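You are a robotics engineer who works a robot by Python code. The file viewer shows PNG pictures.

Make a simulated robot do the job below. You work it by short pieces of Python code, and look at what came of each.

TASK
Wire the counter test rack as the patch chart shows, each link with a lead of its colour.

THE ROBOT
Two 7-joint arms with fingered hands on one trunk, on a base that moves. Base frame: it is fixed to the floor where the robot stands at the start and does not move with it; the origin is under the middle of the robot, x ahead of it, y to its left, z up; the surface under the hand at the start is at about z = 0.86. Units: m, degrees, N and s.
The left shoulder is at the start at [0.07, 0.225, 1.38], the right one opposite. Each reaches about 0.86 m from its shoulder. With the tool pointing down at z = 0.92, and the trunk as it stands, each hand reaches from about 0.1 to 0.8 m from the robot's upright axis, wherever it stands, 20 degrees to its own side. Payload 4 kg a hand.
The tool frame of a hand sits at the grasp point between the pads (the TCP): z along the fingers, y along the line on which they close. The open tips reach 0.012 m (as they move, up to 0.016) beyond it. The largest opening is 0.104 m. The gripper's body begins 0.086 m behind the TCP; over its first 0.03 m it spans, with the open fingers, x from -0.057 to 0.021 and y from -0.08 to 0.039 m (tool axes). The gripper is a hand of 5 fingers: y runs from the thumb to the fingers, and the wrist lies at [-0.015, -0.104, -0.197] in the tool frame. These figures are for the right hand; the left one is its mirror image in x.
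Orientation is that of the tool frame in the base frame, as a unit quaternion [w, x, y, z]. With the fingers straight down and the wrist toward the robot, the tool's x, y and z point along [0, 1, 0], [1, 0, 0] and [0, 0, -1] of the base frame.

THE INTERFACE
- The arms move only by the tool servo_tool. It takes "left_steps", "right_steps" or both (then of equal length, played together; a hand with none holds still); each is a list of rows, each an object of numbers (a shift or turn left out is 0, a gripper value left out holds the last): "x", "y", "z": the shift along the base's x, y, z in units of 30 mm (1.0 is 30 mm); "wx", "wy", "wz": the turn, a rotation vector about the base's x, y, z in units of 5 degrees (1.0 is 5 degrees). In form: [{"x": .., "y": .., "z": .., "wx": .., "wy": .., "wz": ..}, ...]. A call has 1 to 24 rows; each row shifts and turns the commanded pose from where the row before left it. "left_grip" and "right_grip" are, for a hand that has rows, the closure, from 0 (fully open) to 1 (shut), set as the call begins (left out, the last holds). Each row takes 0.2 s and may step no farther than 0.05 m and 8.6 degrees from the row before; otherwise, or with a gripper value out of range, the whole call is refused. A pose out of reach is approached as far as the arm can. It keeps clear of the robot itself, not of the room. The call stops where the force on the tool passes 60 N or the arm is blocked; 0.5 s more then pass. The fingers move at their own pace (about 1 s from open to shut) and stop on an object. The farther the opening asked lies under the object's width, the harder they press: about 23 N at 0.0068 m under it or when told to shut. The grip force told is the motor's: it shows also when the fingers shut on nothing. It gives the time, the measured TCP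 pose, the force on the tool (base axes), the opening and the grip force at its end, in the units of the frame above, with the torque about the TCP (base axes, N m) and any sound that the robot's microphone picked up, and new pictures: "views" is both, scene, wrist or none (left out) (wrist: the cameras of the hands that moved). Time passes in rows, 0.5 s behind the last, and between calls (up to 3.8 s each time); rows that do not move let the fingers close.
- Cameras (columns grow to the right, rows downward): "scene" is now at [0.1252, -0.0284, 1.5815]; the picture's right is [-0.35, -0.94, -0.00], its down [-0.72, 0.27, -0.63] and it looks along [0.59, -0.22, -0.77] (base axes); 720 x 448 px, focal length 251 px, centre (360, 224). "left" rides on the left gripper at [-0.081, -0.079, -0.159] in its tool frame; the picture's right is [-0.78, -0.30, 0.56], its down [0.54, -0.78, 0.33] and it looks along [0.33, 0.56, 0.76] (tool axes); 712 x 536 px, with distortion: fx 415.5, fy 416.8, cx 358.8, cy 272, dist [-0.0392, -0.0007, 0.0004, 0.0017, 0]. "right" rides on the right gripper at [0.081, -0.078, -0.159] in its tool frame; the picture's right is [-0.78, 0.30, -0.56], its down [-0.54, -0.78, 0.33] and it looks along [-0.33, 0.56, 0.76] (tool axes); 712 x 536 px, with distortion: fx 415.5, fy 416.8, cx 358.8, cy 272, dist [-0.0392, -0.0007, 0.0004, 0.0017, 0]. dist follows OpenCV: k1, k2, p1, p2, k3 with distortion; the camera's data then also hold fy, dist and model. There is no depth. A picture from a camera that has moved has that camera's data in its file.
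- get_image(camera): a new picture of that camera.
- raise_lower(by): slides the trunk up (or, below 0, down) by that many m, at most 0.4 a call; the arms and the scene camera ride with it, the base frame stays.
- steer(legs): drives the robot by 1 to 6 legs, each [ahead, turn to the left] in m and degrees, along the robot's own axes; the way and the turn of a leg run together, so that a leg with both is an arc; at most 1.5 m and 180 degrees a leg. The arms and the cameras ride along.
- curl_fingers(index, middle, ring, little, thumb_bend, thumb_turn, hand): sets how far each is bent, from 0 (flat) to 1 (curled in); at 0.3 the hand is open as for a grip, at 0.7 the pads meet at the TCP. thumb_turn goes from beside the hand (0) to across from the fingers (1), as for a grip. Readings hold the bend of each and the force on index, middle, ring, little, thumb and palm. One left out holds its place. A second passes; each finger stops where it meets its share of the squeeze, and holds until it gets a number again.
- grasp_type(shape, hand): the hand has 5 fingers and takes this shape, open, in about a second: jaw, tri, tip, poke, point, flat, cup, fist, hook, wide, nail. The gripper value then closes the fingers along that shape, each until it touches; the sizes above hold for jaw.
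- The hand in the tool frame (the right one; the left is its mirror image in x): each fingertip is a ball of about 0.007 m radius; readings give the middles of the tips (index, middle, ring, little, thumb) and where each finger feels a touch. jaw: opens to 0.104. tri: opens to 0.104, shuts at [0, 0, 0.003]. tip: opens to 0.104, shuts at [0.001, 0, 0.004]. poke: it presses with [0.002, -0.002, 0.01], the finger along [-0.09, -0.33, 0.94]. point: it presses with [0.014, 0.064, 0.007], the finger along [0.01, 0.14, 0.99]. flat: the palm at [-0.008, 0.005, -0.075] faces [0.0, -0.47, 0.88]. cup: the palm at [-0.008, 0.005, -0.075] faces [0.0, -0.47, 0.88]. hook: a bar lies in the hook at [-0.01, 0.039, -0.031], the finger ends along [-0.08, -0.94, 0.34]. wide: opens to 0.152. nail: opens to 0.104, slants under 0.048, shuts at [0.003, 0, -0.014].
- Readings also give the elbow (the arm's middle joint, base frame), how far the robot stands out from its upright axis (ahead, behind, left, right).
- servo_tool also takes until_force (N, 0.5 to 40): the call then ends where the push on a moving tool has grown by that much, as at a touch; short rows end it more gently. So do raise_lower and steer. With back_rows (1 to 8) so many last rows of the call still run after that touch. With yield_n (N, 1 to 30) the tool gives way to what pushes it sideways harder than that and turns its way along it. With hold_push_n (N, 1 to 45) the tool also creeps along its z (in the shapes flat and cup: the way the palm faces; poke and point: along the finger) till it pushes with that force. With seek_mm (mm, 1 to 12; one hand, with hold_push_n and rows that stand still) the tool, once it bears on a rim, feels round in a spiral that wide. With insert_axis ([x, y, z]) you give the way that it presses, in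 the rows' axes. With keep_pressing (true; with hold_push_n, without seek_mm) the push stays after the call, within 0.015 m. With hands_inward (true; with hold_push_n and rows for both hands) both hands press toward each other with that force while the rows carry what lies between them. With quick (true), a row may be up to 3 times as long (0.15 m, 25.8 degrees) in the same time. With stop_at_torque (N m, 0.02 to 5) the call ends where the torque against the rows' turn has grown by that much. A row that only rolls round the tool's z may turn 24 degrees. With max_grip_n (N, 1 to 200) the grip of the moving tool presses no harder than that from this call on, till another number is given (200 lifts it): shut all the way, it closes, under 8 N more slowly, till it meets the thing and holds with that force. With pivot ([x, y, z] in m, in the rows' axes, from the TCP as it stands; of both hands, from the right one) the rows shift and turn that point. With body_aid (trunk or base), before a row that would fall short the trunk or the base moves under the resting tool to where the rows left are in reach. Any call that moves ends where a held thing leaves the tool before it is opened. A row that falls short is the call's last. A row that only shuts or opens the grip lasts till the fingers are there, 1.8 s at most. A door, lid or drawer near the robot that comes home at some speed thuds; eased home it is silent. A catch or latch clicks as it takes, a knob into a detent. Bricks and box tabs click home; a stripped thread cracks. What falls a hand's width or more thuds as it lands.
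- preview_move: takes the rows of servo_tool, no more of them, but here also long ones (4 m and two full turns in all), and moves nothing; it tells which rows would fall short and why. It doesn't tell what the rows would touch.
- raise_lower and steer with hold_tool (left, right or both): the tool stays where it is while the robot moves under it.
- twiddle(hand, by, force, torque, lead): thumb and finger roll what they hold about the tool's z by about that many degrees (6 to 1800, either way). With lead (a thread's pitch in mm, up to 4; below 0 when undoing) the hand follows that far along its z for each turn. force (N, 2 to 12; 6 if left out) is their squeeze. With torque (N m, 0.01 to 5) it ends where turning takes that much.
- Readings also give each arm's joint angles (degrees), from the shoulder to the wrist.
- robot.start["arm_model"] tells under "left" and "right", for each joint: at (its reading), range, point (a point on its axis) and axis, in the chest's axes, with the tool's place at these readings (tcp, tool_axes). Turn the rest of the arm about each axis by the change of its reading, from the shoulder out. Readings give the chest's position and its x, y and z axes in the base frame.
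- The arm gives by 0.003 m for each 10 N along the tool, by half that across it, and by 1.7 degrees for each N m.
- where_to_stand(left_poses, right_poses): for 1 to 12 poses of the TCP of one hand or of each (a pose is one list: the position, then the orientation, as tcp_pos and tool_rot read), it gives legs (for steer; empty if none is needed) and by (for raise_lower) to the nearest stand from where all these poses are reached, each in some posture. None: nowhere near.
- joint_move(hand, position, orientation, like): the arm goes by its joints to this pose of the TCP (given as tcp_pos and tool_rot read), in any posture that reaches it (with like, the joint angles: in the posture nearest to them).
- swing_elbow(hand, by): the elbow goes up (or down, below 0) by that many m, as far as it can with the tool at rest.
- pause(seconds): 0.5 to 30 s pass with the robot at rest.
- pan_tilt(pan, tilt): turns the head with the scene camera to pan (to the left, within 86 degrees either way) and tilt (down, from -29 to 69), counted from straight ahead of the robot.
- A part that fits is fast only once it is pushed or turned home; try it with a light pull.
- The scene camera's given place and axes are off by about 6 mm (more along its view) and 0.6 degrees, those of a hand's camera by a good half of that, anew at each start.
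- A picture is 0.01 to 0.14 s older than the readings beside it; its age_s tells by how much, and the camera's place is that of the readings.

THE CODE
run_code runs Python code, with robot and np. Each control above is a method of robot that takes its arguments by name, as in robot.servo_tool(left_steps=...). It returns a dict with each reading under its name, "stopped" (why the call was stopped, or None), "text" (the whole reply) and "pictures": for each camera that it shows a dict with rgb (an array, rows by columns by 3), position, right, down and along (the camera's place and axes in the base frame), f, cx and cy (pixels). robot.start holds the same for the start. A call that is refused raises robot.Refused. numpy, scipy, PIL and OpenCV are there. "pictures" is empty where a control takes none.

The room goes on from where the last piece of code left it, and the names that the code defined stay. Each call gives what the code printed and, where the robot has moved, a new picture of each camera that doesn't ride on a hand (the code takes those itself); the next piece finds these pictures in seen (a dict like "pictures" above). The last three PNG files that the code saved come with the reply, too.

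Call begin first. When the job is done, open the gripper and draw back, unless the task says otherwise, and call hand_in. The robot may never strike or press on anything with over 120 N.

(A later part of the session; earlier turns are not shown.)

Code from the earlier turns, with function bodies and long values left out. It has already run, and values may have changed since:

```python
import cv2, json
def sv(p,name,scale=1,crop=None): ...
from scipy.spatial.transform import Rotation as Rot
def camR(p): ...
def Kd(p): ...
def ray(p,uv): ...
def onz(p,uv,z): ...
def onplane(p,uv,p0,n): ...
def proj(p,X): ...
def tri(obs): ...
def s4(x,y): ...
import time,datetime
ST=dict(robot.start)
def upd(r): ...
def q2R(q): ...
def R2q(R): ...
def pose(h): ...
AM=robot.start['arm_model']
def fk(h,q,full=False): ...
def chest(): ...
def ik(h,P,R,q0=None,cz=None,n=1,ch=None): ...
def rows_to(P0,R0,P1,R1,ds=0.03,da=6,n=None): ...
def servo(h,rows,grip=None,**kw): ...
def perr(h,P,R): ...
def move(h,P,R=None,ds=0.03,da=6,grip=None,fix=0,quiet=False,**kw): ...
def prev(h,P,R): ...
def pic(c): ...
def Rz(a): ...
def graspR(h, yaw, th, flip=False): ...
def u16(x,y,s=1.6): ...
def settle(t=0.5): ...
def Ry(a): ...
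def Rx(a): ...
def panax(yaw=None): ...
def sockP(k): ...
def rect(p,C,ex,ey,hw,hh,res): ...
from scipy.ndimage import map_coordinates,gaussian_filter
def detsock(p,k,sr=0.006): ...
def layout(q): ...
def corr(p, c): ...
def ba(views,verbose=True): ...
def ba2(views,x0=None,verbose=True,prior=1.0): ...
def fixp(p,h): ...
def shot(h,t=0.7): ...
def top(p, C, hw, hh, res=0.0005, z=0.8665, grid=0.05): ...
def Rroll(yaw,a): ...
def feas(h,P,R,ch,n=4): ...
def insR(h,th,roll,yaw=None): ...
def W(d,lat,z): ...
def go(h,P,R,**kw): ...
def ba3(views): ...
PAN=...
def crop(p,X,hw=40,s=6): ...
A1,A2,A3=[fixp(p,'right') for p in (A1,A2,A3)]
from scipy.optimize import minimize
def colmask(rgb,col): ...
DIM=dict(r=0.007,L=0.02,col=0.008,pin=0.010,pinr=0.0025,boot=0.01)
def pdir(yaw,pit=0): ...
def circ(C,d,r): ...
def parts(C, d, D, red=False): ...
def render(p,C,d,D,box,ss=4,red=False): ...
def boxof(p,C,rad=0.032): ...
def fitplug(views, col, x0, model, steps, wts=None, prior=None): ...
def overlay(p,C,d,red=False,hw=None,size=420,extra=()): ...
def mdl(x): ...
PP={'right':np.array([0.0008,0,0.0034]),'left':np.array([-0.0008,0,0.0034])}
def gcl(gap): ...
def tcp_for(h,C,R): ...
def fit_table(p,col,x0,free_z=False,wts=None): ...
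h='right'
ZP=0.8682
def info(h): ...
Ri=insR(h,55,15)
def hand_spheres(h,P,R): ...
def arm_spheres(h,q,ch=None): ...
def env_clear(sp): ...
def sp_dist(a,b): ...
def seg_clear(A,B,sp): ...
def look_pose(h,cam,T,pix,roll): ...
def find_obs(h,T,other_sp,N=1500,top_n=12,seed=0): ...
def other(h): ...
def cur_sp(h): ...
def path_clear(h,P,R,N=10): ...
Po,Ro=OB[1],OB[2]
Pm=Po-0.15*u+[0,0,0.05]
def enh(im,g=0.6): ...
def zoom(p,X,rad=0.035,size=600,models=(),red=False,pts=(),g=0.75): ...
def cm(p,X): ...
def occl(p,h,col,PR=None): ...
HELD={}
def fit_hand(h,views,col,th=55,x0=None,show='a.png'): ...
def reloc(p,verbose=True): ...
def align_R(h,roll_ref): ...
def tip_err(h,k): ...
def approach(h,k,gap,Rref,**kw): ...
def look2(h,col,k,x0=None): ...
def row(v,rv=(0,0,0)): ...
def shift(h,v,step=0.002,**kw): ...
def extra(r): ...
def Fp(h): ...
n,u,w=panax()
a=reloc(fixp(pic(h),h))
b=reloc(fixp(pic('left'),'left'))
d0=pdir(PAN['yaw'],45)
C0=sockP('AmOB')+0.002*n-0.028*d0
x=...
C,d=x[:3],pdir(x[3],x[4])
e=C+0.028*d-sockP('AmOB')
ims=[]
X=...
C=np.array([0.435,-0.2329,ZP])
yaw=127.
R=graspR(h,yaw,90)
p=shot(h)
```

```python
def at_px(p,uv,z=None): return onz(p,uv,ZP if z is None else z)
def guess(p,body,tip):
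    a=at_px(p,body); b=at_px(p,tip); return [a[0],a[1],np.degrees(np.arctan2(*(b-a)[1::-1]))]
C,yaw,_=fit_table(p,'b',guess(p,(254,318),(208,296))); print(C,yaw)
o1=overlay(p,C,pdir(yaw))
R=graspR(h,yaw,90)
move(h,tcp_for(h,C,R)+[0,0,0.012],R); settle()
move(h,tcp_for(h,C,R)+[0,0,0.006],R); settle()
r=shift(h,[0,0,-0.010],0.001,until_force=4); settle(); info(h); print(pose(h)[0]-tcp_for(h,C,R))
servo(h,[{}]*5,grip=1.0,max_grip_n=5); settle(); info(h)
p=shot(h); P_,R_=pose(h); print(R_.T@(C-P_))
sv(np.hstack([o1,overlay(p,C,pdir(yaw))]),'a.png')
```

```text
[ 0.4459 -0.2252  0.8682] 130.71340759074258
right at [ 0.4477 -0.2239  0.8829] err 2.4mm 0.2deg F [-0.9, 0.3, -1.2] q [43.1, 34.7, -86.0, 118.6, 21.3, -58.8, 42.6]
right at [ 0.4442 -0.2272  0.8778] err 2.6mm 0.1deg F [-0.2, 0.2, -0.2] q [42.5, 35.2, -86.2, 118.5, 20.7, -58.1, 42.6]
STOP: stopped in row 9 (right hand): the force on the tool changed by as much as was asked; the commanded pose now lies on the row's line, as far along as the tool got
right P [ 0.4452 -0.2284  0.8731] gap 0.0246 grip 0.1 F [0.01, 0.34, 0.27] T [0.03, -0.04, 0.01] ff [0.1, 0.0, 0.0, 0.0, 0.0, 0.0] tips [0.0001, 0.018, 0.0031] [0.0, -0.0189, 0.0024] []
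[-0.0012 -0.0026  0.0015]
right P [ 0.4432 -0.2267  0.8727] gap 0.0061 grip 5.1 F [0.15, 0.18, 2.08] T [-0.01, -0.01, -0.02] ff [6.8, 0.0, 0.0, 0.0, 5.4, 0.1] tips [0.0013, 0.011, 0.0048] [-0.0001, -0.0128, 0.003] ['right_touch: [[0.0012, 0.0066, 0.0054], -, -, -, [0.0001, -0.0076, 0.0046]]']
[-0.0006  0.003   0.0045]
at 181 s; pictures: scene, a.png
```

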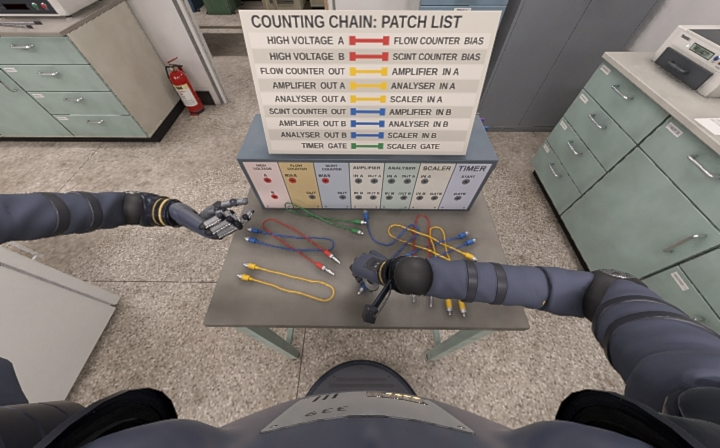

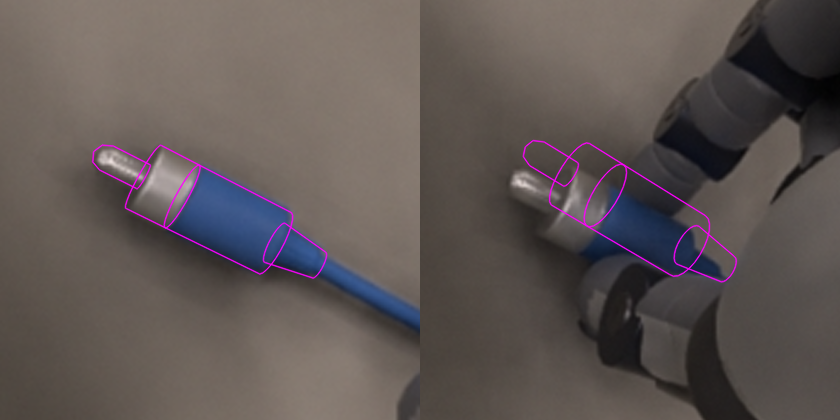

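```python
def rot_about(h,pt_tool,rv,n_,dv=(0,0,0),**kw):
    P,R=pose(h); c=P+R@pt_tool; rows=[]; Pp=P
    for i in range(1,n_+1):
        Ri_=Rot.from_rotvec(np.radians(np.array(rv))*i/n_).as_matrix(); Pi=c+Ri_@(P-c)+np.array(dv)*i/n_
        rows.append(row(Pi-Pp,np.array(rv)/n_)); Pp=Pi
    return servo(h,rows,**kw)
ax=np.cross(pdir(yaw),[0,0,1.])  # pitch up
ims=[]
for i in range(3):
    rot_about(h,np.array([0.0005,0,0.004]),ax*13,5,dv=(0,0,0.0003)); p=shot(h); info(h)
    P_,R_=pose(h); ims.append(overlay(p,P_+R_@[0,-0.0005,0.0045],pdir(yaw)))
sv(np.hstack(ims),'a.png')
```

```text
right P [ 0.445  -0.2276  0.8729] gap 0.0052 grip 5.0 F [0.0, -0.13, 0.94] T [-0.02, -0.02, 0.03] ff [5.3, 0.0, 0.0, 0.0, 5.3, 0.0] tips [0.0013, 0.011, 0.0048] [0.0008, -0.0124, 0.0032] ['right_touch: [[0.0008, 0.0061, 0.0051], -, -, -, [0.0005, -0.0074, 0.0055]]']
right P [ 0.4434 -0.2283  0.8728] gap 0.0064 grip 5.0 F [-0.5, -0.2, 1.91] T [-0.02, 0.0, -0.03] ff [5.2, 0.0, 0.1, 0.1, 5.9, 0.0] tips [0.0013, 0.011, 0.0048] [0.0002, -0.0127, 0.003] ['right_touch: [[-0.0006, 0.0064, 0.005], -, -, -, [-0.0002, -0.0066, 0.0045]]']
right P [ 0.4465 -0.2279  0.8727] gap 0.0065 grip 4.4 F [-0.1, -1.04, 2.65] T [-0.03, 0.01, 0.01] ff [5.0, 0.0, 0.1, 0.1, 6.0, 0.1] tips [0.0013, 0.011, 0.0048] [0.001, -0.014, 0.0023] ['right_touch: [[0.0004, 0.0061, 0.0047], -, -, -, [0.0002, -0.0081, 0.0049]]']
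at 188 s; pictures: scene, a.png
```

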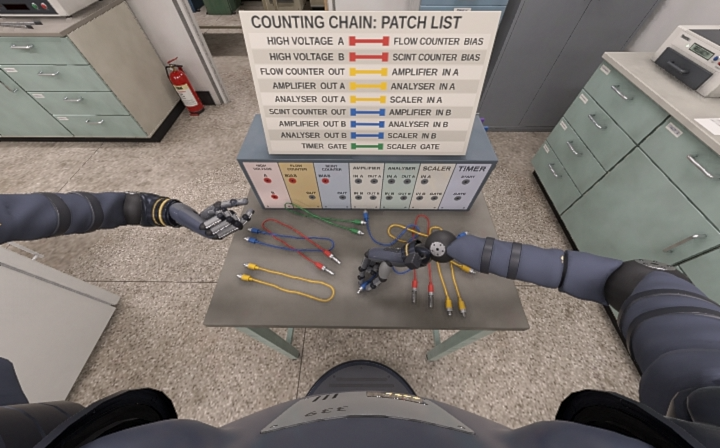

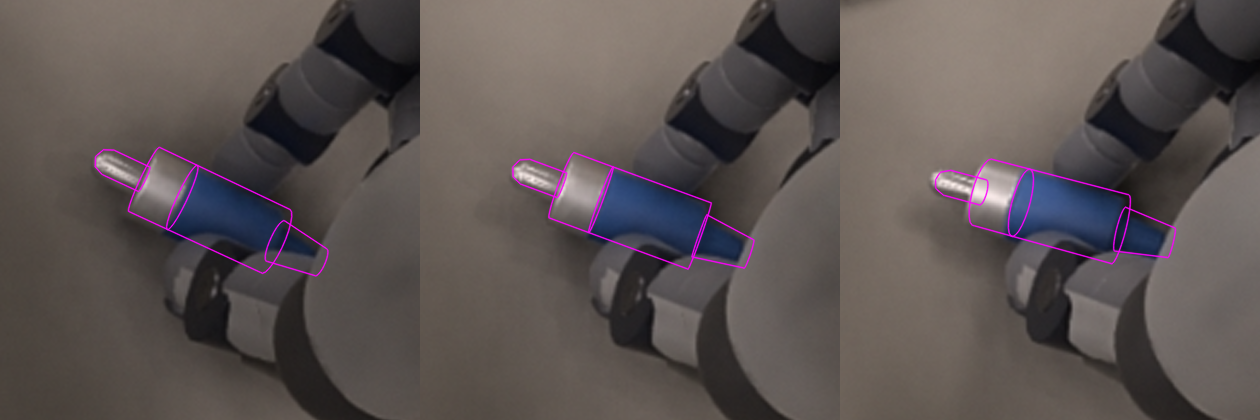

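```python
servo(h,[{}]*6,grip=1.0,max_grip_n=200); settle(); info(h)
p=shot(h); P_,R_=pose(h); ims=[overlay(p,P_+R_@[0,-0.0005,0.0045],pdir(yaw))]
shift(h,[0,0,0.04],0.008); p=shot(h,2.0); info(h)
P_,R_=pose(h); ims.append(overlay(p,P_+R_@[0,-0.0005,0.0045],pdir(yaw)))
sv(np.hstack(ims),'a.png')
```

```text
right P [ 0.4463 -0.2279  0.8728] gap 0.0056 grip 22.3 F [-0.38, -0.85, 3.24] T [-0.01, -0.04, 0.0] ff [21.3, 0.1, 0.0, 0.0, 22.3, 0.1] tips [0.0009, 0.0102, 0.0035] [0.001, -0.0116, 0.0023] ['right_touch: [[0.0008, 0.0058, 0.0036], -, -, -, [0.0001, -0.0072, 0.0038]]']
right P [ 0.4472 -0.2289  0.9109] gap 0.006 grip 10.2 F [-0.11, -0.07, -0.3] T [0.01, 0.02, 0.0] ff [8.6, 0.0, 0.1, 0.0, 8.9, 0.0] tips [0.0009, 0.0102, 0.0035] [0.0013, -0.0112, 0.0031] ['right_touch: [[0.0, 0.0059, 0.0059], -, -, -, [-0.0001, -0.0078, 0.0049]]']
at 194 s; pictures: scene, a.png
```

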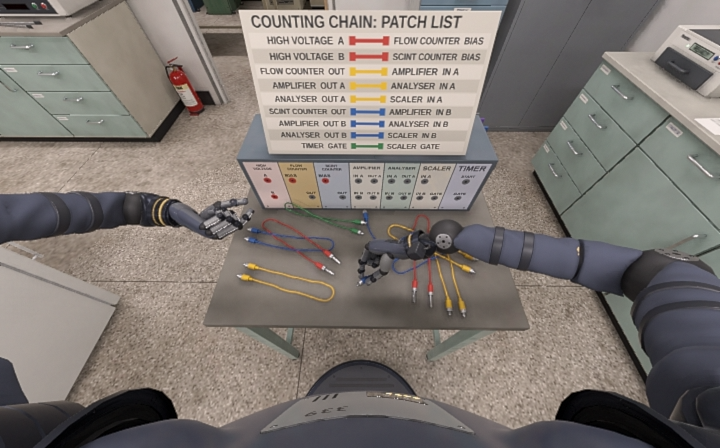

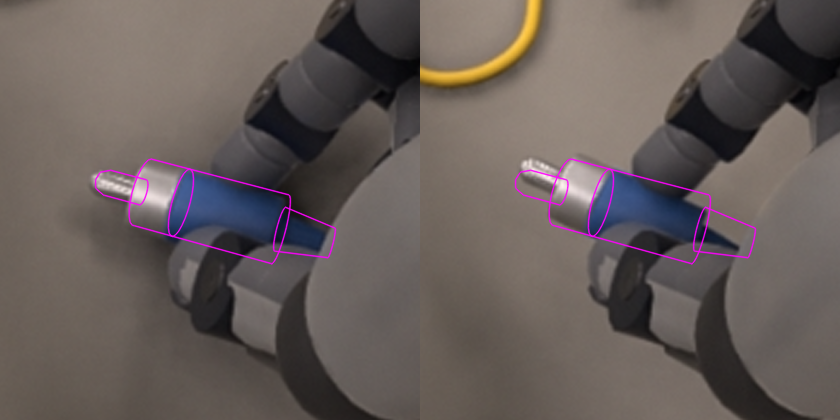

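```python
move(h,pose(h)[0]+[0,-0.01,0.03],ds=0.015); 
go(h,W(0.17,-0.05,0.96),graspR(h,55,55),ds=0.02,da=5); info(h)
go(h,W(0.08,0,0.935),Ri,ds=0.02,da=5); info(h)
Po2=Po+0.04*u
go('left',Po2,Ro)
pl=reloc(shot('left')); pr=reloc(shot('right'))
x=fit_hand(h,[pr,pl],'b',th=65); info(h)
```

```text
right at [ 0.4471 -0.2379  0.9407] err 1.0mm 0.0deg F [-0.9, 0.5, -0.1] q [54.0, 46.2, -87.1, 108.7, 92.3, -32.0, 9.4]
right at [ 0.524  -0.2602  0.9616] err 1.8mm 0.3deg F [-0.7, 0.1, -0.4] q [22.6, 29.6, -60.7, 124.9, -6.6, -80.5, 107.9]
right P [ 0.524  -0.2602  0.9616] gap 0.0076 grip 11.0 F [-0.11, -0.07, -0.3] T [0.03, -0.02, 0.02] ff [8.6, 0.0, 0.0, 0.0, 8.8, 0.0] tips [0.0009, 0.0102, 0.0035] [0.001, -0.0105, 0.0018] ['right_touch: [[0.0004, 0.0064, 0.0065], -, -, -, [-0.0014, -0.0069, 0.0052]]']
right at [ 0.6062 -0.3238  0.9341] err 1.4mm 0.3deg F [-0.9, -0.2, 0.8] q [23.4, 3.7, -43.3, 97.7, -20.2, -107.2, 140.8]
right P [ 0.6062 -0.3238  0.9341] gap 0.0076 grip 10.0 F [-0.11, -0.07, -0.3] T [0.02, 0.02, 0.0] ff [8.7, 0.0, 0.0, 0.0, 8.7, 0.0] tips [0.0009, 0.0102, 0.0035] [0.001, -0.0105, 0.0018] ['right_touch: [[-0.0005, 0.0063, 0.0064], -, -, -, [-0.0007, -0.0061, 0.0055]]']
left at [ 0.5621 -0.1599  1.0065] err 1.9mm 0.1deg F [0.0, -0.3, 0.3] q [82.6, 44.6, -132.7, 90.8, -152.9, -53.8, 104.5]
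left reloc 5 [-0.2 -0.7  0.1] [-0.06  0.01 -0.08] res 0.13
right reloc 11 [-0.1 -0.8  0.1] [-0.03  0.01 -0.02] res 0.08
held: C [-1.7592 -0.2855  7.0281] below pinch 4.4 theta 62.8 side -1.6
right P [ 0.6056 -0.3236  0.9343] gap 0.0076 grip 10.6 F [0.28, 0.3, -0.27] T [0.03, 0.01, 0.02] ff [8.5, 0.0, 0.0, 0.0, 8.7, 0.0] tips [0.0009, 0.0102, 0.0035] [0.001, -0.0105, 0.0018] ['right_touch: [[0.0003, 0.0063, 0.0063], -, -, -, [-0.0009, -0.0062, 0.0054]]']
at 205 s; pictures: scene, a.png
```

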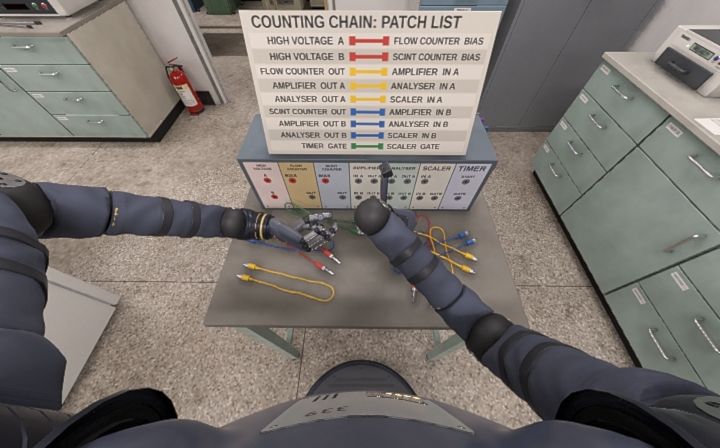

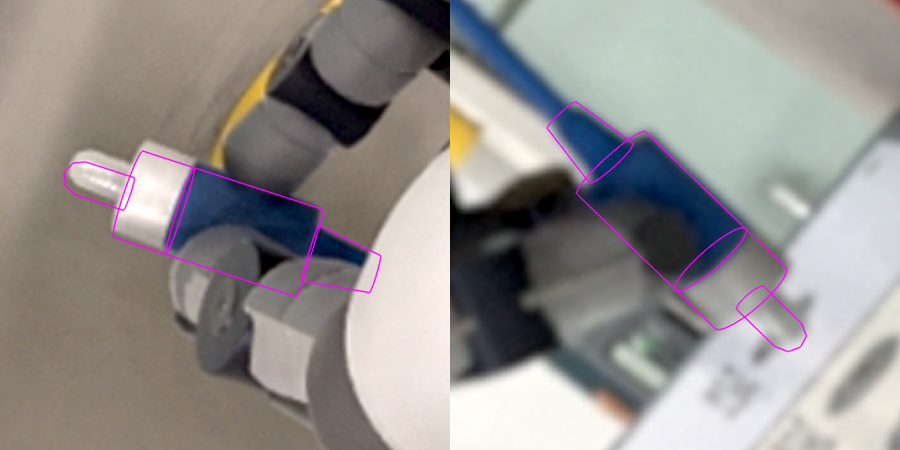

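```python
def projf(p,X):
    Xc=(X-p['position'])@p['_R']; K,d=p['_K']; x=Xc[:,0]/Xc[:,2];y=Xc[:,1]/Xc[:,2]; r2=x*x+y*y; k=1+d[0]*r2+d[1]*r2*r2
    return np.c_[K[0,0]*(x*k+2*d[2]*x*y+d[3]*(r2+2*x*x))+K[0,2],K[1,1]*(y*k+d[2]*(r2+2*y*y)+2*d[3]*x*y)+K[1,2]]
def edge_segs(p,C,d,red):
    r=DIM['r']; pl=0.030 if red else 0.010; pr=0.0031 if red else 0.0025
    v=p['position']-C; e1=v-(v@d)*d; D=np.linalg.norm(e1); e1/=D; e2=np.cross(d,e1); segs=[]
    def side(s0,s1,r0,r1):
        t=np.linspace(0,1,5); s=s0+(s1-s0)*t; rr=r0+(r1-r0)*t
        for sg in(1,-1):
            nv=(r0/D)*e1+sg*e2; X=C+np.outer(s,d)+np.outer(rr,nv); segs.append((X,np.tile(nv,(5,1))))
    for s0 in(-0.009,-0.003,0.003): side(s0,s0+0.006,r,r)
    side(0.011,0.014,r,r); side(0.014,0.017,r,r)
    tn=-(v@d)/D; s0=0.0185+max(0,tn)*0.006; s1=0.018+pl-pr
    k=4 if red else 2; ss=np.linspace(min(s0,s1-0.002),s1,k+1)
    for i in range(k): side(ss[i],ss[i+1],pr,pr)
    side(-0.019,-0.013,0.0029,0.0038)
    for a0 in(-55,0):
        a=np.radians(np.linspace(a0,a0+55,5)); segs.append((C+0.010*d+r*(np.outer(np.cos(a),e1)+np.outer(np.sin(a),e2)),np.tile(d,(5,1))))
    vv=v/np.linalg.norm(v); f=d-(d@vv)*vv; f/=np.linalg.norm(f)
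    for a0 in(-70,0):
        a=np.radians(np.linspace(a0,a0+70,5)); nv=np.outer(np.cos(a),f)+np.outer(np.sin(a),e2); segs.append((C+s1*d+pr*nv,nv))
    return np.array([s[0] for s in segs]),np.array([s[1] for s in segs])
def edge_refine(views,x0,model,steps,red,wts):
    vs=[]
    C,d,_=model(np.array(x0))
    for p,w_ in zip(views,wts):
        q=dict(p); q['_R']=camR(p); q['_K']=Kd(p); X,N=edge_segs(q,C,d,red); uv=projf(q,X.reshape(-1,3))
        ok=map_coordinates(w_,uv[:,::-1].T,order=1,cval=0).reshape(X.shape[:2]).mean(1)>0.6; q['_ok']=ok
        q['_I']=np.sqrt(p['rgb'].astype('f4')+4); vs.append(q)
    x=np.array(x0,float); steps=np.array(steps)
    for sig,dl in((1.0,1.5),(0.5,0.9)):
        for q in vs: q['_B']=cv2.GaussianBlur(q['_I'],(0,0),sig)
        def sc(y):
            C,d,_=model(x+y*steps); t=0
            for q in vs:
                X,N=edge_segs(q,C,d,red); X=X[q['_ok']];N=N[q['_ok']]; uv=projf(q,X.reshape(-1,3)); nn=projf(q,(X+N*1e-4).reshape(-1,3))-uv; nn/=np.linalg.norm(nn,axis=1)[:,None]
                A=(uv+nn*dl)[:,::-1].T; B=(uv-nn*dl)[:,::-1].T
                g=np.stack([map_coordinates(q['_B'][...,c],A,order=1,mode='nearest')-map_coordinates(q['_B'][...,c],B,order=1,mode='nearest') for c in range(3)],-1).reshape(len(X),5,3).mean(1)
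                t+=np.log(0.5+np.linalg.norm(g,axis=1)).sum()
            return -t
        best=None; rs=np.random.RandomState(0)
        for k in range(4 if sig==1.0 else 1):
            y0=np.zeros(len(x)) if k==0 else rs.randn(len(x))*0.6
            s=minimize(sc,y0,method='Nelder-Mead',options=dict(initial_simplex=np.vstack([y0,y0+np.eye(len(x))*(0.7 if sig==1.0 else 0.3)]),xatol=0.03,fatol=0.005,maxfev=350))
            if best is None or s.fun<best.fun: best=s
        x=x+best.x*steps
    return x
def fit_hand(h,views,col,th=55,x0=None,show='a.png',colour=True):
    P,R=pose(h); s=1 if h=='right' else -1
    def dvec(a,b): a,b=np.radians([a,b]); return np.array([s*np.sin(a)*np.cos(b),np.sin(b),np.cos(a)*np.cos(b)])
    dn=np.array([-s*np.cos(np.radians(th)),0,np.sin(np.radians(th))])
    if x0 is None: x0=np.r_[PP[h]+0.002*dn,th,0]
    model=lambda x:(P+R@x[:3],R@dvec(x[3],x[4]),DIM); wts=[occl(p,h,col) for p in views]; st=[1e-3,1e-3,1e-3,3,3]
    x=np.array(x0,float)
    if colour: x,c=fitplug(views,col,x0,model,st,wts=wts)
    x=edge_refine(views,x,model,st,col=='r',wts)
    Ct,dt=x[:3],dvec(x[3],x[4]); HELD[h]=dict(C=Ct,d=dt,x=x,col=col,tip=Ct+dt*(0.048 if col=='r' else 0.028))
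    dn=np.array([-s*np.cos(np.radians(x[3])),0,np.sin(np.radians(x[3]))])
    print('held: C',Ct*1000,'below pinch %.1f'%((Ct-PP[h])@dn*1000),'theta %.1f side %.1f'%(x[3],x[4]))
    if show: sv(np.hstack([zoom(p,P+R@(Ct+dt*(0.012 if col=='r' else 0.003)),rad=0.045 if col=='r' else 0.033,size=450,models=[(P+R@Ct,R@dt)],red=col=='r')[0] for p in views]),show)
    return x
t0=time.time(); x=fit_hand(h,[pr,pl],'b',th=65); print(time.time()-t0)
```

```text
held: C [-1.9067  0.8159  7.5542] below pinch 4.9 theta 60.9 side 1.4
4.101579904556274
at 205 s; pictures: a.png
```

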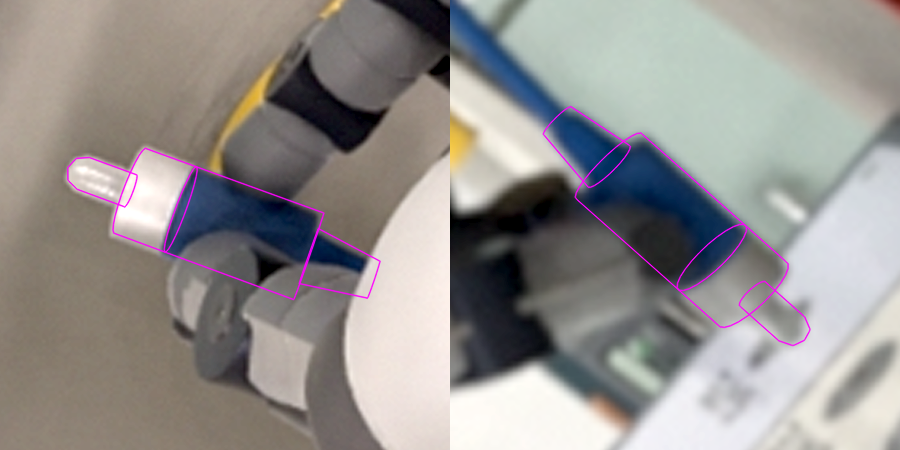

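```python
def nudge(h,k,gap):
    n,u,w=panax(); e,ang=tip_err(h,k); v=((-gap*1000-e[0])*n-e[1]*u-e[2]*w)/1000; shift(h,v,0.004)
k='AnIB'
approach(h,k,0.005,Ri,ds=0.01); a,b=look2(h,'b',k)
nudge(h,k,0.003); a,b=look2(h,'b',k); info(h)
```

```text
right at [ 0.649  -0.3305  0.9339] err 2.3mm 0.3deg F [-0.3, 0.6, -0.6] q [30.6, 2.0, -39.8, 87.5, -13.6, -104.3, 134.7]
right reloc 7 [ 0.6 -1.3  0.3] [-0.06 -0.07 -0.13] res 0.12
left reloc 6 [-0.1 -0.8  0.1] [-0.06 -0.   -0.09] res 0.15
held: C [-0.8594  0.5805  7.3521] below pinch 4.3 theta 61.3 side 2.4
tip in/right/up mm, angle right/up (array([-3.1323, -0.6102, -0.295 ]), array([ 0.9818, -0.1404]))
right reloc 7 [ 0.6 -1.4  0.3] [-0.05 -0.06 -0.13] res 0.12
left reloc 5 [-0.2 -0.8  0.1] [-0.06  0.   -0.07] res 0.16
held: C [-0.9275  0.7413  7.4337] below pinch 4.4 theta 61.3 side 2.3
tip in/right/up mm, angle right/up (array([-3.1472, -0.5666, -0.4132]), array([ 0.8067, -0.0916]))
right P [ 0.6519 -0.3291  0.9315] gap 0.0076 grip 10.3 F [0.07, -0.17, -0.4] T [0.04, 0.03, -0.04] ff [8.5, 0.1, 0.1, 0.1, 8.6, 0.1] tips [0.0009, 0.0102, 0.0035] [0.001, -0.0105, 0.0018] ['right_touch: [[0.0008, 0.0058, 0.006], -, -, -, [-0.0015, -0.0062, 0.0048]]']
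at 209 s; pictures: scene, a.png
```

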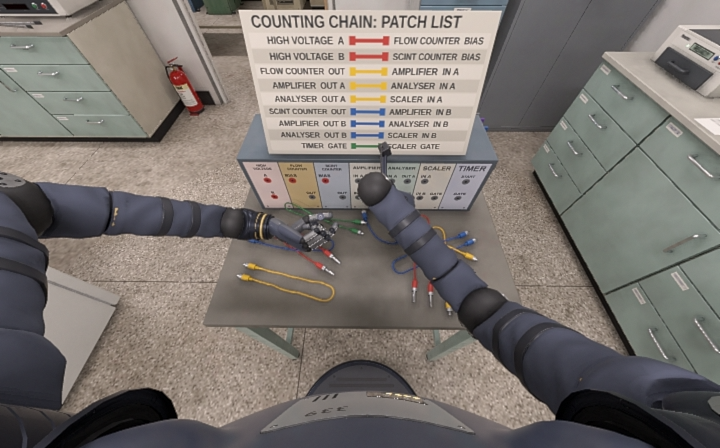

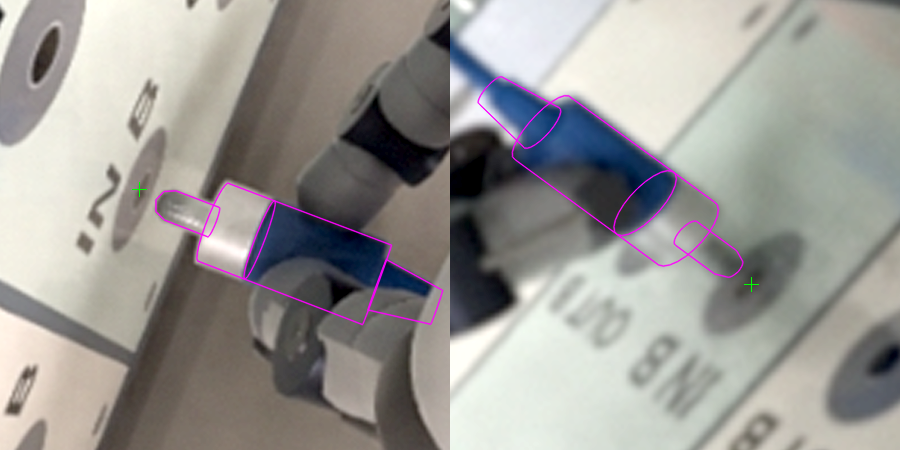

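```python
def touch(h):
    l=[l for l in ST['text'].split('\n') if l.startswith(h+'_touch')]
    return l[0].split(':')[1] if l else None
for i in range(18):
    r=servo(h,[row(0.0008*n)]+[{}]*3)
    F=Fp(h); print(i,np.round(tip_err(h,k)[0],1),F,ST[h+'_finger_force'],touch(h),extra(r))
    if F[0]<-3: break
a,b=look2(h,'b',k)
```

```text
0 [-1.1  1.9 -0.3] [-0.1 -0.1 -0.5] 9.6  [[0.0, 0.0058, 0.0061], -, -, -, [-0.001, -0.0055, 0.0044]] []
1 [-1.   1.3  0.8] [0.2 0.2 0.2] 10.6  [[-0.0001, 0.0047, 0.0065], -, -, -, [-0.0004, -0.0056, 0.005]] []
2 [0.7 1.2 0.2] [0.1 0.2 0. ] 10.9  [[-0.0004, 0.0058, 0.0053], -, -, -, [-0.0015, -0.0061, 0.0046]] []
3 [0.7 1.1 0.2] [ 0.1  0.2 -0.3] 10.7  [[-0.0002, 0.006, 0.0052], -, -, -, [-0.0008, -0.0066, 0.0055]] []
4 [ 1.3  1.9 -1.1] [-1.   0.4  0.2] 10.8  [[0.0002, 0.0058, 0.0057], -, -, -, [-0.0007, -0.0063, 0.0049]] []
5 [ 1.3  1.9 -1. ] [-1.1  0.  -0.2] 10.1  [[0.0, 0.0057, 0.0063], -, -, -, [-0.0007, -0.0062, 0.0049]] []
6 [ 1.8  1.8 -0.9] [-1.7  0.3  0.2] 10.4  [[-0.0006, 0.0052, 0.0057], -, -, -, [-0.0003, -0.0059, 0.0054]] []
STOP: stopped in row 4 (right hand): the held thing left the tool; the commanded pose is now the measured one
7 [ 3.3 -0.6  0.4] [-1.7  0.9  0. ] 10.7 None ['stopped in row 4 (right hand): the held thing left the tool; the commanded pose is now the measured one']
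8 [2.9 0.3 0.2] [0. 0. 0.] 23.1 None []
9 [4.8 0.2 0.4] [ 0.   0.1 -0.5] 22.5 None []
10 [4.8 0.3 0.3] [ 0.1 -0.3  0.2] 22.8 None []
11 [ 6.2 -0.7  0.7] [ 0.2  0.4 -0.2] 22.7 None []
12 [ 8.6  0.9 -0.3] [-0.1 -0.1  0. ] 22.3 None []
13 [ 8.4  0.8 -0.3] [ 0.4 -0.1 -0. ] 22.7 None []
14 [ 9.2 -0.6  1. ] [ 0.6 -0.3 -0.4] 23.0 None []
15 [ 9.4  0.2 -0.7] [-0.3 -0.   0.3] 23.1 None []
16 [11.   0.   1.1] [ 0.2 -0.4 -0. ] 23.1 None []
17 [11.3 -0.2  0.8] [0.  0.1 0.1] 22.6 None []
right reloc 5 [-0.2 -0.6 -0.7] [-0.06 -0.02 -0.14] res 0.15
left reloc 5 [ 0.  -0.   1.1] [-0.13 -0.01 -0.05] res 0.11
held: C [ 1.1437 -1.7974  6.551 ] below pinch 3.0 theta 78.0 side 40.4
tip in/right/up mm, angle right/up (array([ 5.624 , 15.8361,  4.6566]), array([38.0637,  2.976 ]))
at 228 s; pictures: scene, a.png
```

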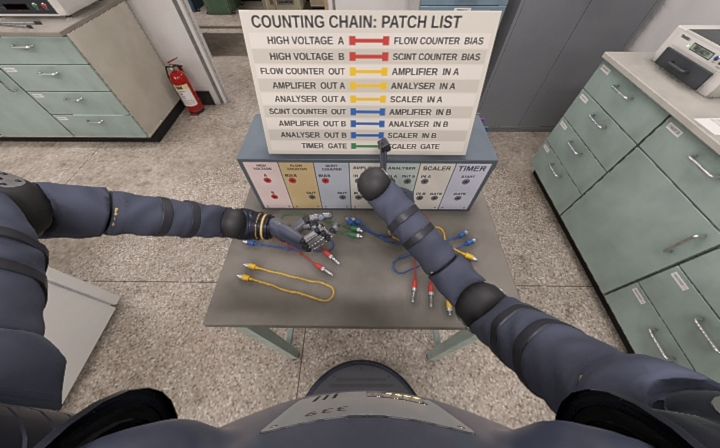

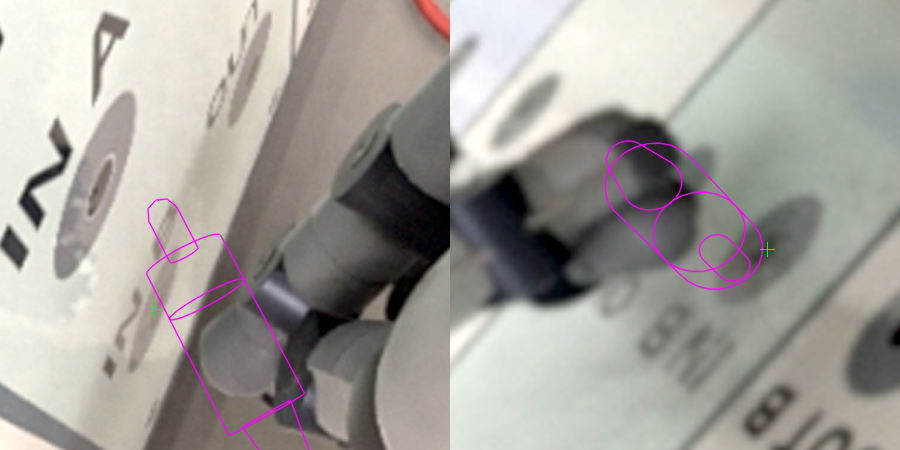

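```python
shift(h,-0.05*n+0.02*w,0.015,grip=gcl(0.022))
go('left',Pm,Ro)
go(h,W(0.13,-0.02,1.0),graspR(h,45,70))
p=shot(h); sv(p,'a.png',1.5)
```

```text
left at [0.5883 0.0289 1.0554] err 2.6mm 0.3deg F [-0.5, -0.2, 0.4] q [94.2, 60.9, -142.2, 79.2, -164.4, -80.0, 114.6]
right at [ 0.5592 -0.2979  0.9997] err 1.8mm 0.2deg F [0.3, -0.1, -0.5] q [32.1, 19.6, -53.9, 119.4, -0.8, -106.0, 97.1]
at 237 s; pictures: scene, a.png
```

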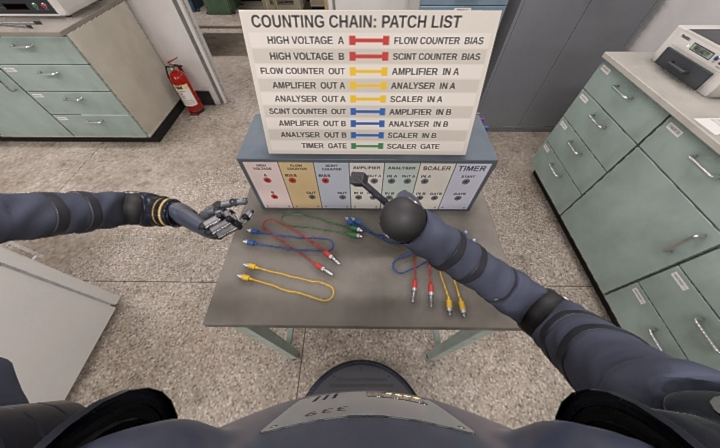

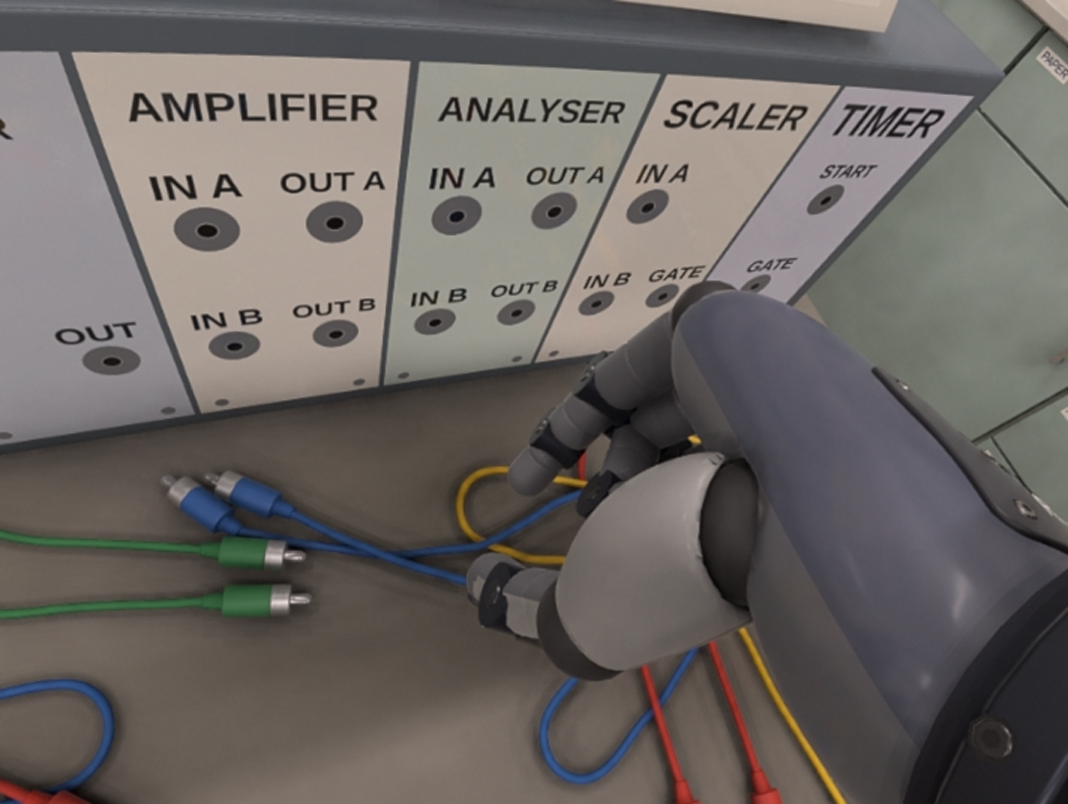

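```python
def best_ik(h,P,R,ch=None,neg=True):
    out=[]; rg=np.array(AM[h]['range'])
    for q0 in ([30,40,-30,90,0,-70,120],[30,40,-40,90,40,-70,20],[30,40,-50,90,80,-80,-80]):
        e,q=ik(h,np.array(P),R,q0=q0,ch=ch)[0]
        if e<0.1 and (q[5]<0 or not neg): out.append((min((q-rg[:,0]).min(),(rg[:,1]-q).min()),q))
    return max(out,key=lambda t:t[0]) if out else (None,None)
def jm(h,P,R,like=None):
    if like is None: like=best_ik(h,P,R)[1]
    kw={} if like is None else dict(like=[float(v) for v in like])
    r=upd(robot.joint_move(hand=h,position=[float(v) for v in P],orientation=R2q(R),**kw)); print(h,'jm',r['stopped'],pose(h)[0],ST[h+'_joint angles']); return r
def precise(h,P,R,tol=0.0012,it=2,**kw):
    r=move(h,P,R,quiet=True,**kw)
    for i in range(it):
        if r['stopped']: break
        settle(0.5); e=np.array(P)-pose(h)[0]
        if np.linalg.norm(e)<tol: break
        r=shift(h,e*0.8,0.004)
    return r
gg=[guess(p,u16(250,600,1.5),u16(310,599,1.5)),guess(p,u16(243,552,1.5),u16(305,557,1.5))]
G=[fit_table(p,'g',g) for g in gg]; print(G)
go('right',W(0.2,0.2,1.08),graspR('right',60,75))
h='left'; C,yaw,_=G[0]; R=graspR(h,yaw,55)
Ph=tcp_for(h,C,R)+[0,0,0.045]-0.045*pdir(yaw)
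print(best_ik(h,Ph,R),path_clear(h,Ph+[0,0,0.05],R))
go(h,W(0.17,-0.3,1.05),R,grip=gcl(0.022))
go(h,Ph,R); p=shot(h)
C,yaw,_=fit_table(p,'g',[C[0],C[1],yaw]); print(C,yaw)
sv(np.hstack([p['rgb'],overlay(p,C,pdir(yaw),size=536)]),'a.png')
```

```text
[(array([ 0.603 , -0.2157,  0.8682]), np.float64(-111.40758582942122), 0.0), (array([ 0.6255, -0.2202,  0.8682]), np.float64(-115.2507522560708), 0.0)]
right at [ 0.4585 -0.5041  1.0817] err 2.5mm 0.4deg F [-0.1, 0.0, -1.1] q [9.1, 72.0, -13.0, 142.5, 43.1, -80.0, 81.5]
(np.float64(50.2545778546791), array([ 22.9214,  28.3535, -34.1556,  93.7454,  54.7327, -51.5779,  24.2151])) (np.float64(0.023), np.float64(0.295))
NOT IN REACH left hand would fall short: row 4, 5, 6, 7, 8 (row 4: joint 3, 7 at its end (1 is at the shoulder); short by 0.001 m and 6.0 degrees; another posture of the arm reaches the last pose; with body_aid the robot looks for a place from which the rows are in reach)
left at [ 0.6208 -0.1732  0.9163] err 2.1mm 0.6deg F [0.0, 0.7, 0.5] q [87.1, 36.3, -130.8, 94.7, -8.7, -8.4, 147.6]
[ 0.6027 -0.2154  0.8682] -111.67077030101437
at 246 s; pictures: scene, a.png
```

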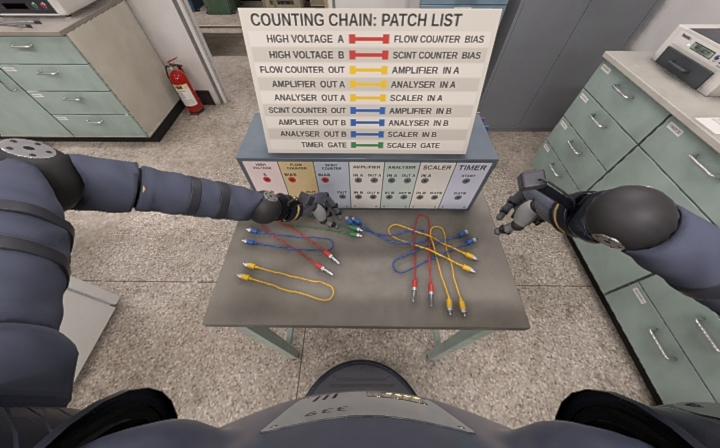

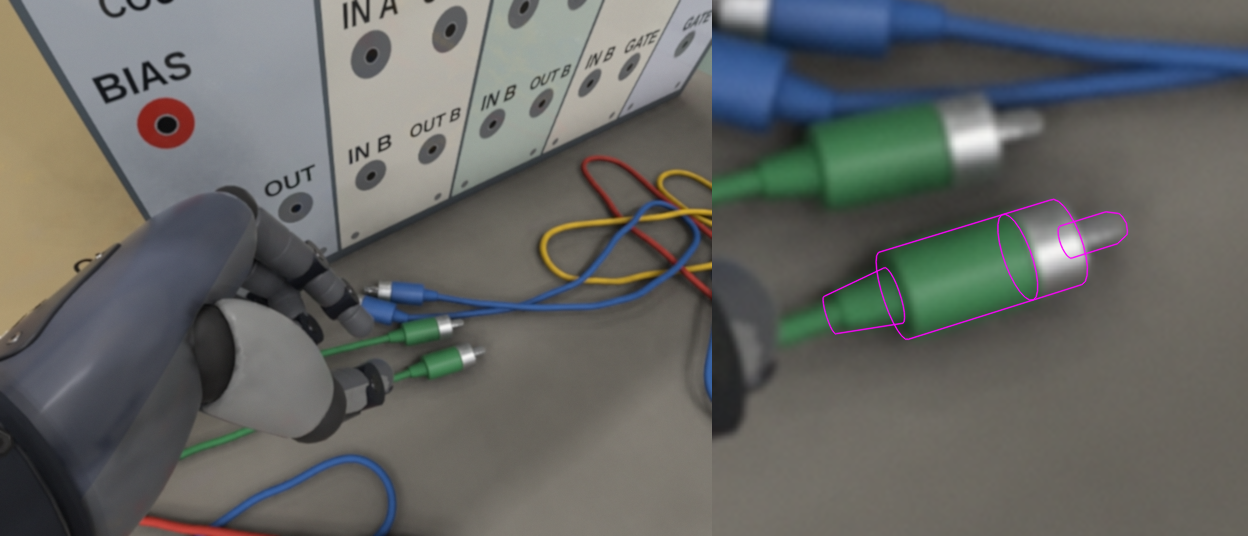

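```python
def go(h,P,R,**kw):
    t=prev(h,P,R)
    if 'every row is in reach' not in t: raise RuntimeError('NOT IN REACH '+t.split('\n')[0])
    r=move(h,P,R,**kw)
    if r['stopped']: raise RuntimeError('stopped')
    return r
def fit_table(p,col,x0,z=None,wts=None):
    vs=p if isinstance(p,list) else [p]; z=ZP if z is None else z
    model=lambda x:(np.array([x[0],x[1],z]),pdir(x[2]),DIM)
    x,c=fitplug(vs,col,x0,model,[1e-3,1e-3,3],wts=wts)
    x=edge_refine(vs,x,model,[1e-3,1e-3,3],col=='r',wts or [np.ones(q['rgb'].shape[:2],'f4') for q in vs])
    return np.array([x[0],x[1],z]),x[2],0.
go(h,W(0.22,-0.26,1.05),R)
jm(h,W(0.22,-0.26,1.05),R,like=[23,35,-34,110,55,-60,24])
go(h,Ph,R,grip=gcl(0.018)); p=shot(h)
C,yaw,_=fit_table(p,'g',[C[0],C[1],yaw]); print(C,yaw); o1=overlay(p,C,pdir(yaw))
R=graspR(h,yaw,55)
def descend(h,C,R,side=0.0,F=3):
    P=tcp_for(h,C,R)+R[:,1]*side
    precise(h,P+[0,0,0.022],R)
    r=shift(h,[0,0,-0.012],0.003,until_force=F)
    if not r['stopped']: r=shift(h,[0,0,-0.012],0.001,until_force=F)
    settle(); print('down: off',np.round(R.T@(pose(h)[0]-P)*1000,1),'dz %.1f'%((pose(h)[0]-P)[2]*1000),ST[h+'_mean force'],touch(h))
descend(h,C,R,side=-0.001)
p=shot(h); sv(np.hstack([o1,overlay(p,C,pdir(yaw))]),'a.png')
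```

```text
left at [ 0.5058 -0.0472  1.05  ] err 3.2mm 0.3deg F [-0.1, -0.1, 0.4] q [121.2, 75.5, -147.8, 130.5, 69.3, -15.3, 58.7]
left jm None [ 0.5029 -0.0462  1.0494] [0.7, 61.1, -10.1, 130.6, 72.2, -53.7, 36.1]
left at [ 0.6215 -0.1684  0.915 ] err 3.2mm 0.2deg F [0.4, -0.9, -0.2] q [23.3, 29.2, -35.0, 93.7, 55.4, -50.9, 24.6]
[ 0.6026 -0.2163  0.8682] -110.54320038094308
STOP: stopped in row 12 (left hand): the force on the tool changed by as much as was asked; the commanded pose now lies on the row's line, as far along as the tool got
down: off [-0.6  0.7 -2.2] dz 2.2 [0.13, -0.09, 0.38]  [-, -, -, -, [0.005, -0.0191, 0.0118]]
at 264 s; pictures: scene, a.png
```

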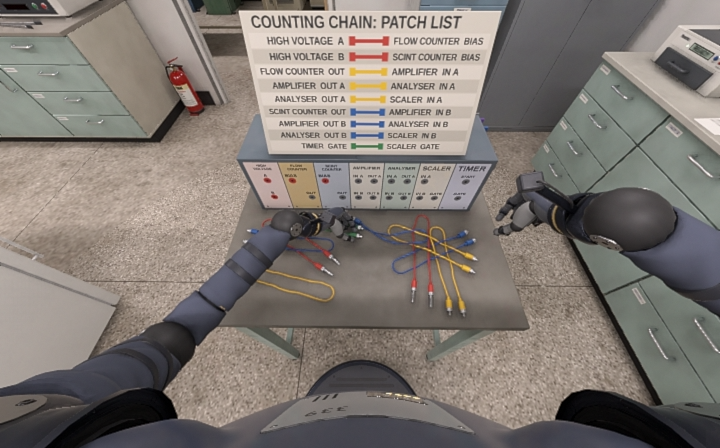

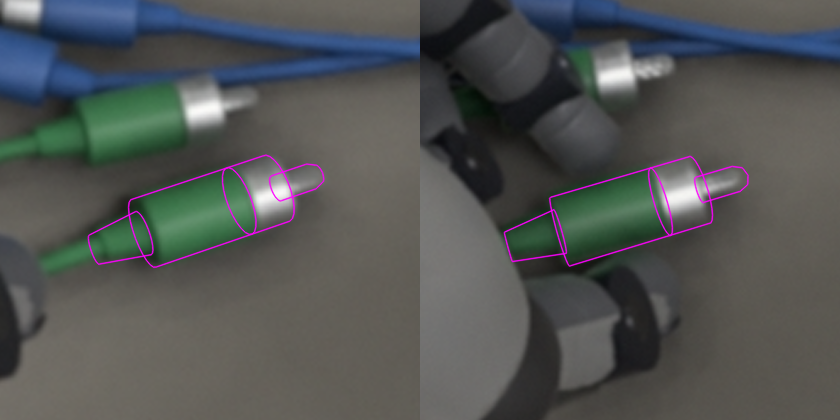

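```python
shift(h,[0,0,-0.001]); servo(h,[{}]*5,grip=1.0,max_grip_n=5); settle(); info(h)
shift(h,[0,0,0.03],0.008); settle(); info(h)
Ca,ya,_=fit_table([A2,A3],'r',[0.513,-0.115,-127]); print(Ca,ya)
Ra=graspR(h,ya,55)
go(h,tcp_for(h,Ca,Ra)+[0,0,0.045]-0.04*pdir(ya),Ra,ds=0.015); p=shot(h); info(h)
sv(np.hstack([p['rgb'],overlay(p,Ca,pdir(ya),red=True,size=536)]),'a.png')
```

```text
left P [ 0.6036 -0.213   0.8724] gap 0.0076 grip 4.9 F [0.26, 0.54, 2.94] T [0.02, 0.04, 0.0] ff [5.1, 0.0, 0.1, 0.0, 6.4, 0.1] tips [-0.001, 0.0102, 0.004] [-0.0008, -0.0137, 0.0024] ['left_touch: [[0.0005, 0.0064, 0.0043], -, -, -, [0.0014, -0.0084, 0.0071]]']
left P [ 0.6043 -0.2131  0.9019] gap 0.0057 grip 3.1 F [0.06, -0.28, -0.52] T [0.0, -0.02, -0.01] ff [2.9, 0.1, 0.1, 0.0, 3.0, 0.1] tips [-0.0005, 0.0103, 0.0048] [-0.0006, -0.0139, 0.0022] ['left_touch: [[0.0001, 0.0067, 0.0054], -, -, -, [0.0001, -0.0077, 0.0048]]']
[ 0.5148 -0.1135  0.8682] -128.70654150052246
left at [ 0.5397 -0.0806  0.917 ] err 2.3mm 0.4deg F [-1.0, 0.5, -0.2] q [14.6, 45.7, -31.1, 101.4, 82.6, -53.4, -2.2]
left P [ 0.5396 -0.0811  0.9167] gap 0.0063 grip 2.8 F [-0.38, -0.05, -0.12] T [-0.01, 0.03, 0.02] ff [3.0, 0.0, 0.1, 0.0, 3.0, 0.1] tips [-0.001, 0.0111, 0.0048] [-0.0017, -0.0144, 0.0031] ['left_touch: [[0.0003, 0.0059, 0.0064], -, -, -, [0.0004, -0.008, 0.0054]]']
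at 271 s; pictures: scene, a.png
```

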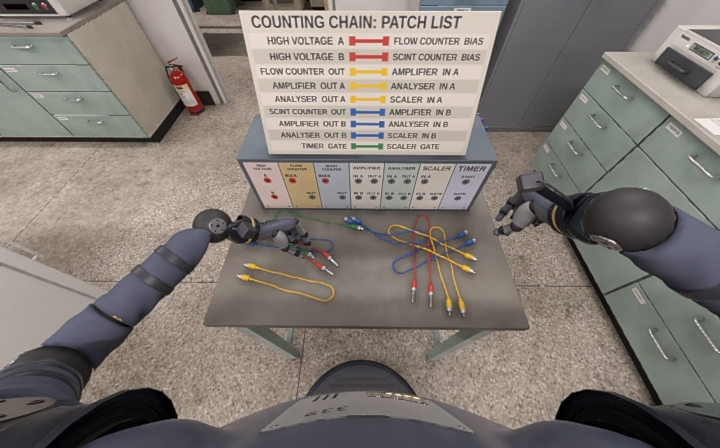

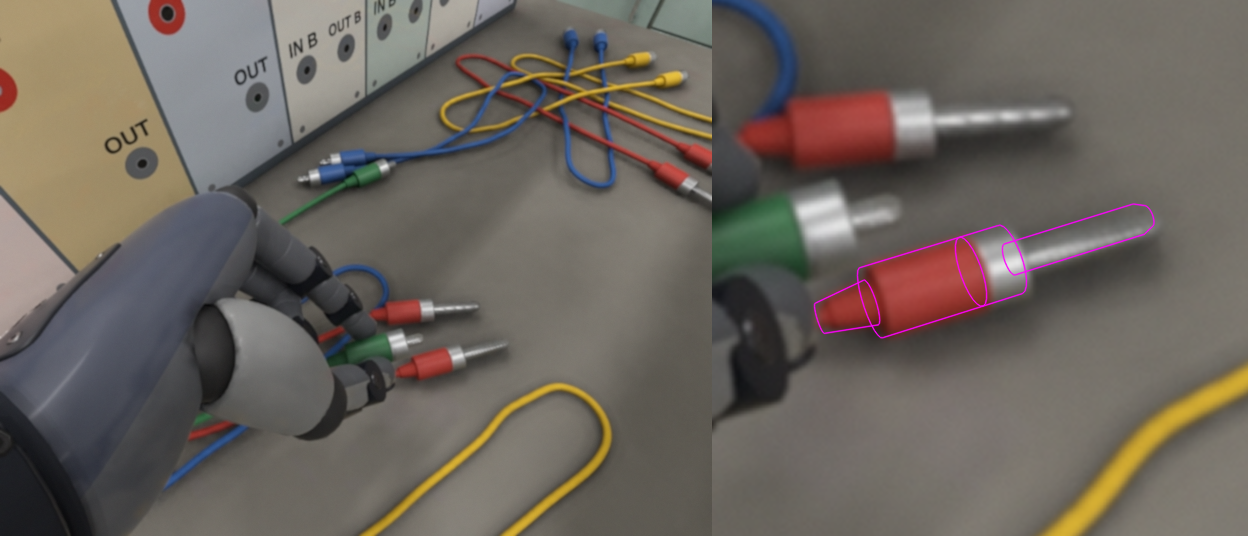

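```python
Ca,ya,_=fit_table(p,'r',[Ca[0],Ca[1],ya]); print(Ca,ya); Ra=graspR(h,ya,55)
Pa=tcp_for(h,Ca,Ra)+Ra[:,1]*0.0008+0.002*pdir(ya)
precise(h,Pa+[0,0,0.021],Ra)
ims=[]
for i in range(7):
    r=servo(h,[row([0,0,-0.001])]*2+[{}]*3)
    print(i,np.round((pose(h)[0]-Pa)*1000,1),ST[h+'_mean force'],ST[h+'_finger_force'],ST[h+'_finger_gap'],touch(h))
    if i in(1,4,6): q=fixp(pic(h),h); ims.append(zoom(q,Ca+[0,0,0.01],0.035,450)[0])
    if r['stopped'] or ST[h+'_mean force'][2]>14: break
sv(np.hstack(ims),'a.png')
```

```text
[ 0.5141 -0.1138  0.8682] -129.33302186030073
0 [ 0.2 -0.2 20.2] [0.16, -0.36, 0.02] 2.9 0.0062  [[-0.0002, 0.0055, 0.0054], -, -, -, [-0.0004, -0.0079, 0.0056]]
1 [-0.7  0.4 16.7] [-0.12, 0.11, -0.11] 3.2 0.0062  [[0.0003, 0.0054, 0.0062], -, -, -, [-0.0003, -0.0078, 0.005]]
2 [-1.  -1.3 16. ] [-0.06, 0.15, 2.07] 3.2 0.008  [[-0.0005, 0.0045, 0.0054], -, -, -, [-0.0009, -0.0081, 0.0047]]
3 [-0.1  0.8 15.7] [0.19, -0.36, 5.27] 5.4 0.0079  [[-0.0011, 0.0048, 0.0041], -, -, -, [-0.001, -0.0091, 0.0051]]
4 [ 0.4  0.6 15.2] [-0.26, -0.02, 8.16] 4.9 0.0079  [[-0.0013, 0.0055, 0.0046], -, -, -, [-0.0004, -0.0093, 0.0048]]
5 [-0.4 -0.4 13.5] [-0.34, 0.04, 9.79] 5.6 0.0087  [[-0.0014, 0.0045, 0.0042], -, -, -, [-0.0009, -0.008, 0.0042]]
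6 [0.4 0.5 8.6] [-0.32, 0.14, 4.24] 2.9 0.007  [[0.0004, 0.0048, 0.0039], -, -, -, [0.0022, -0.0061, 0.0034]]
at 283 s; pictures: scene, a.png
```

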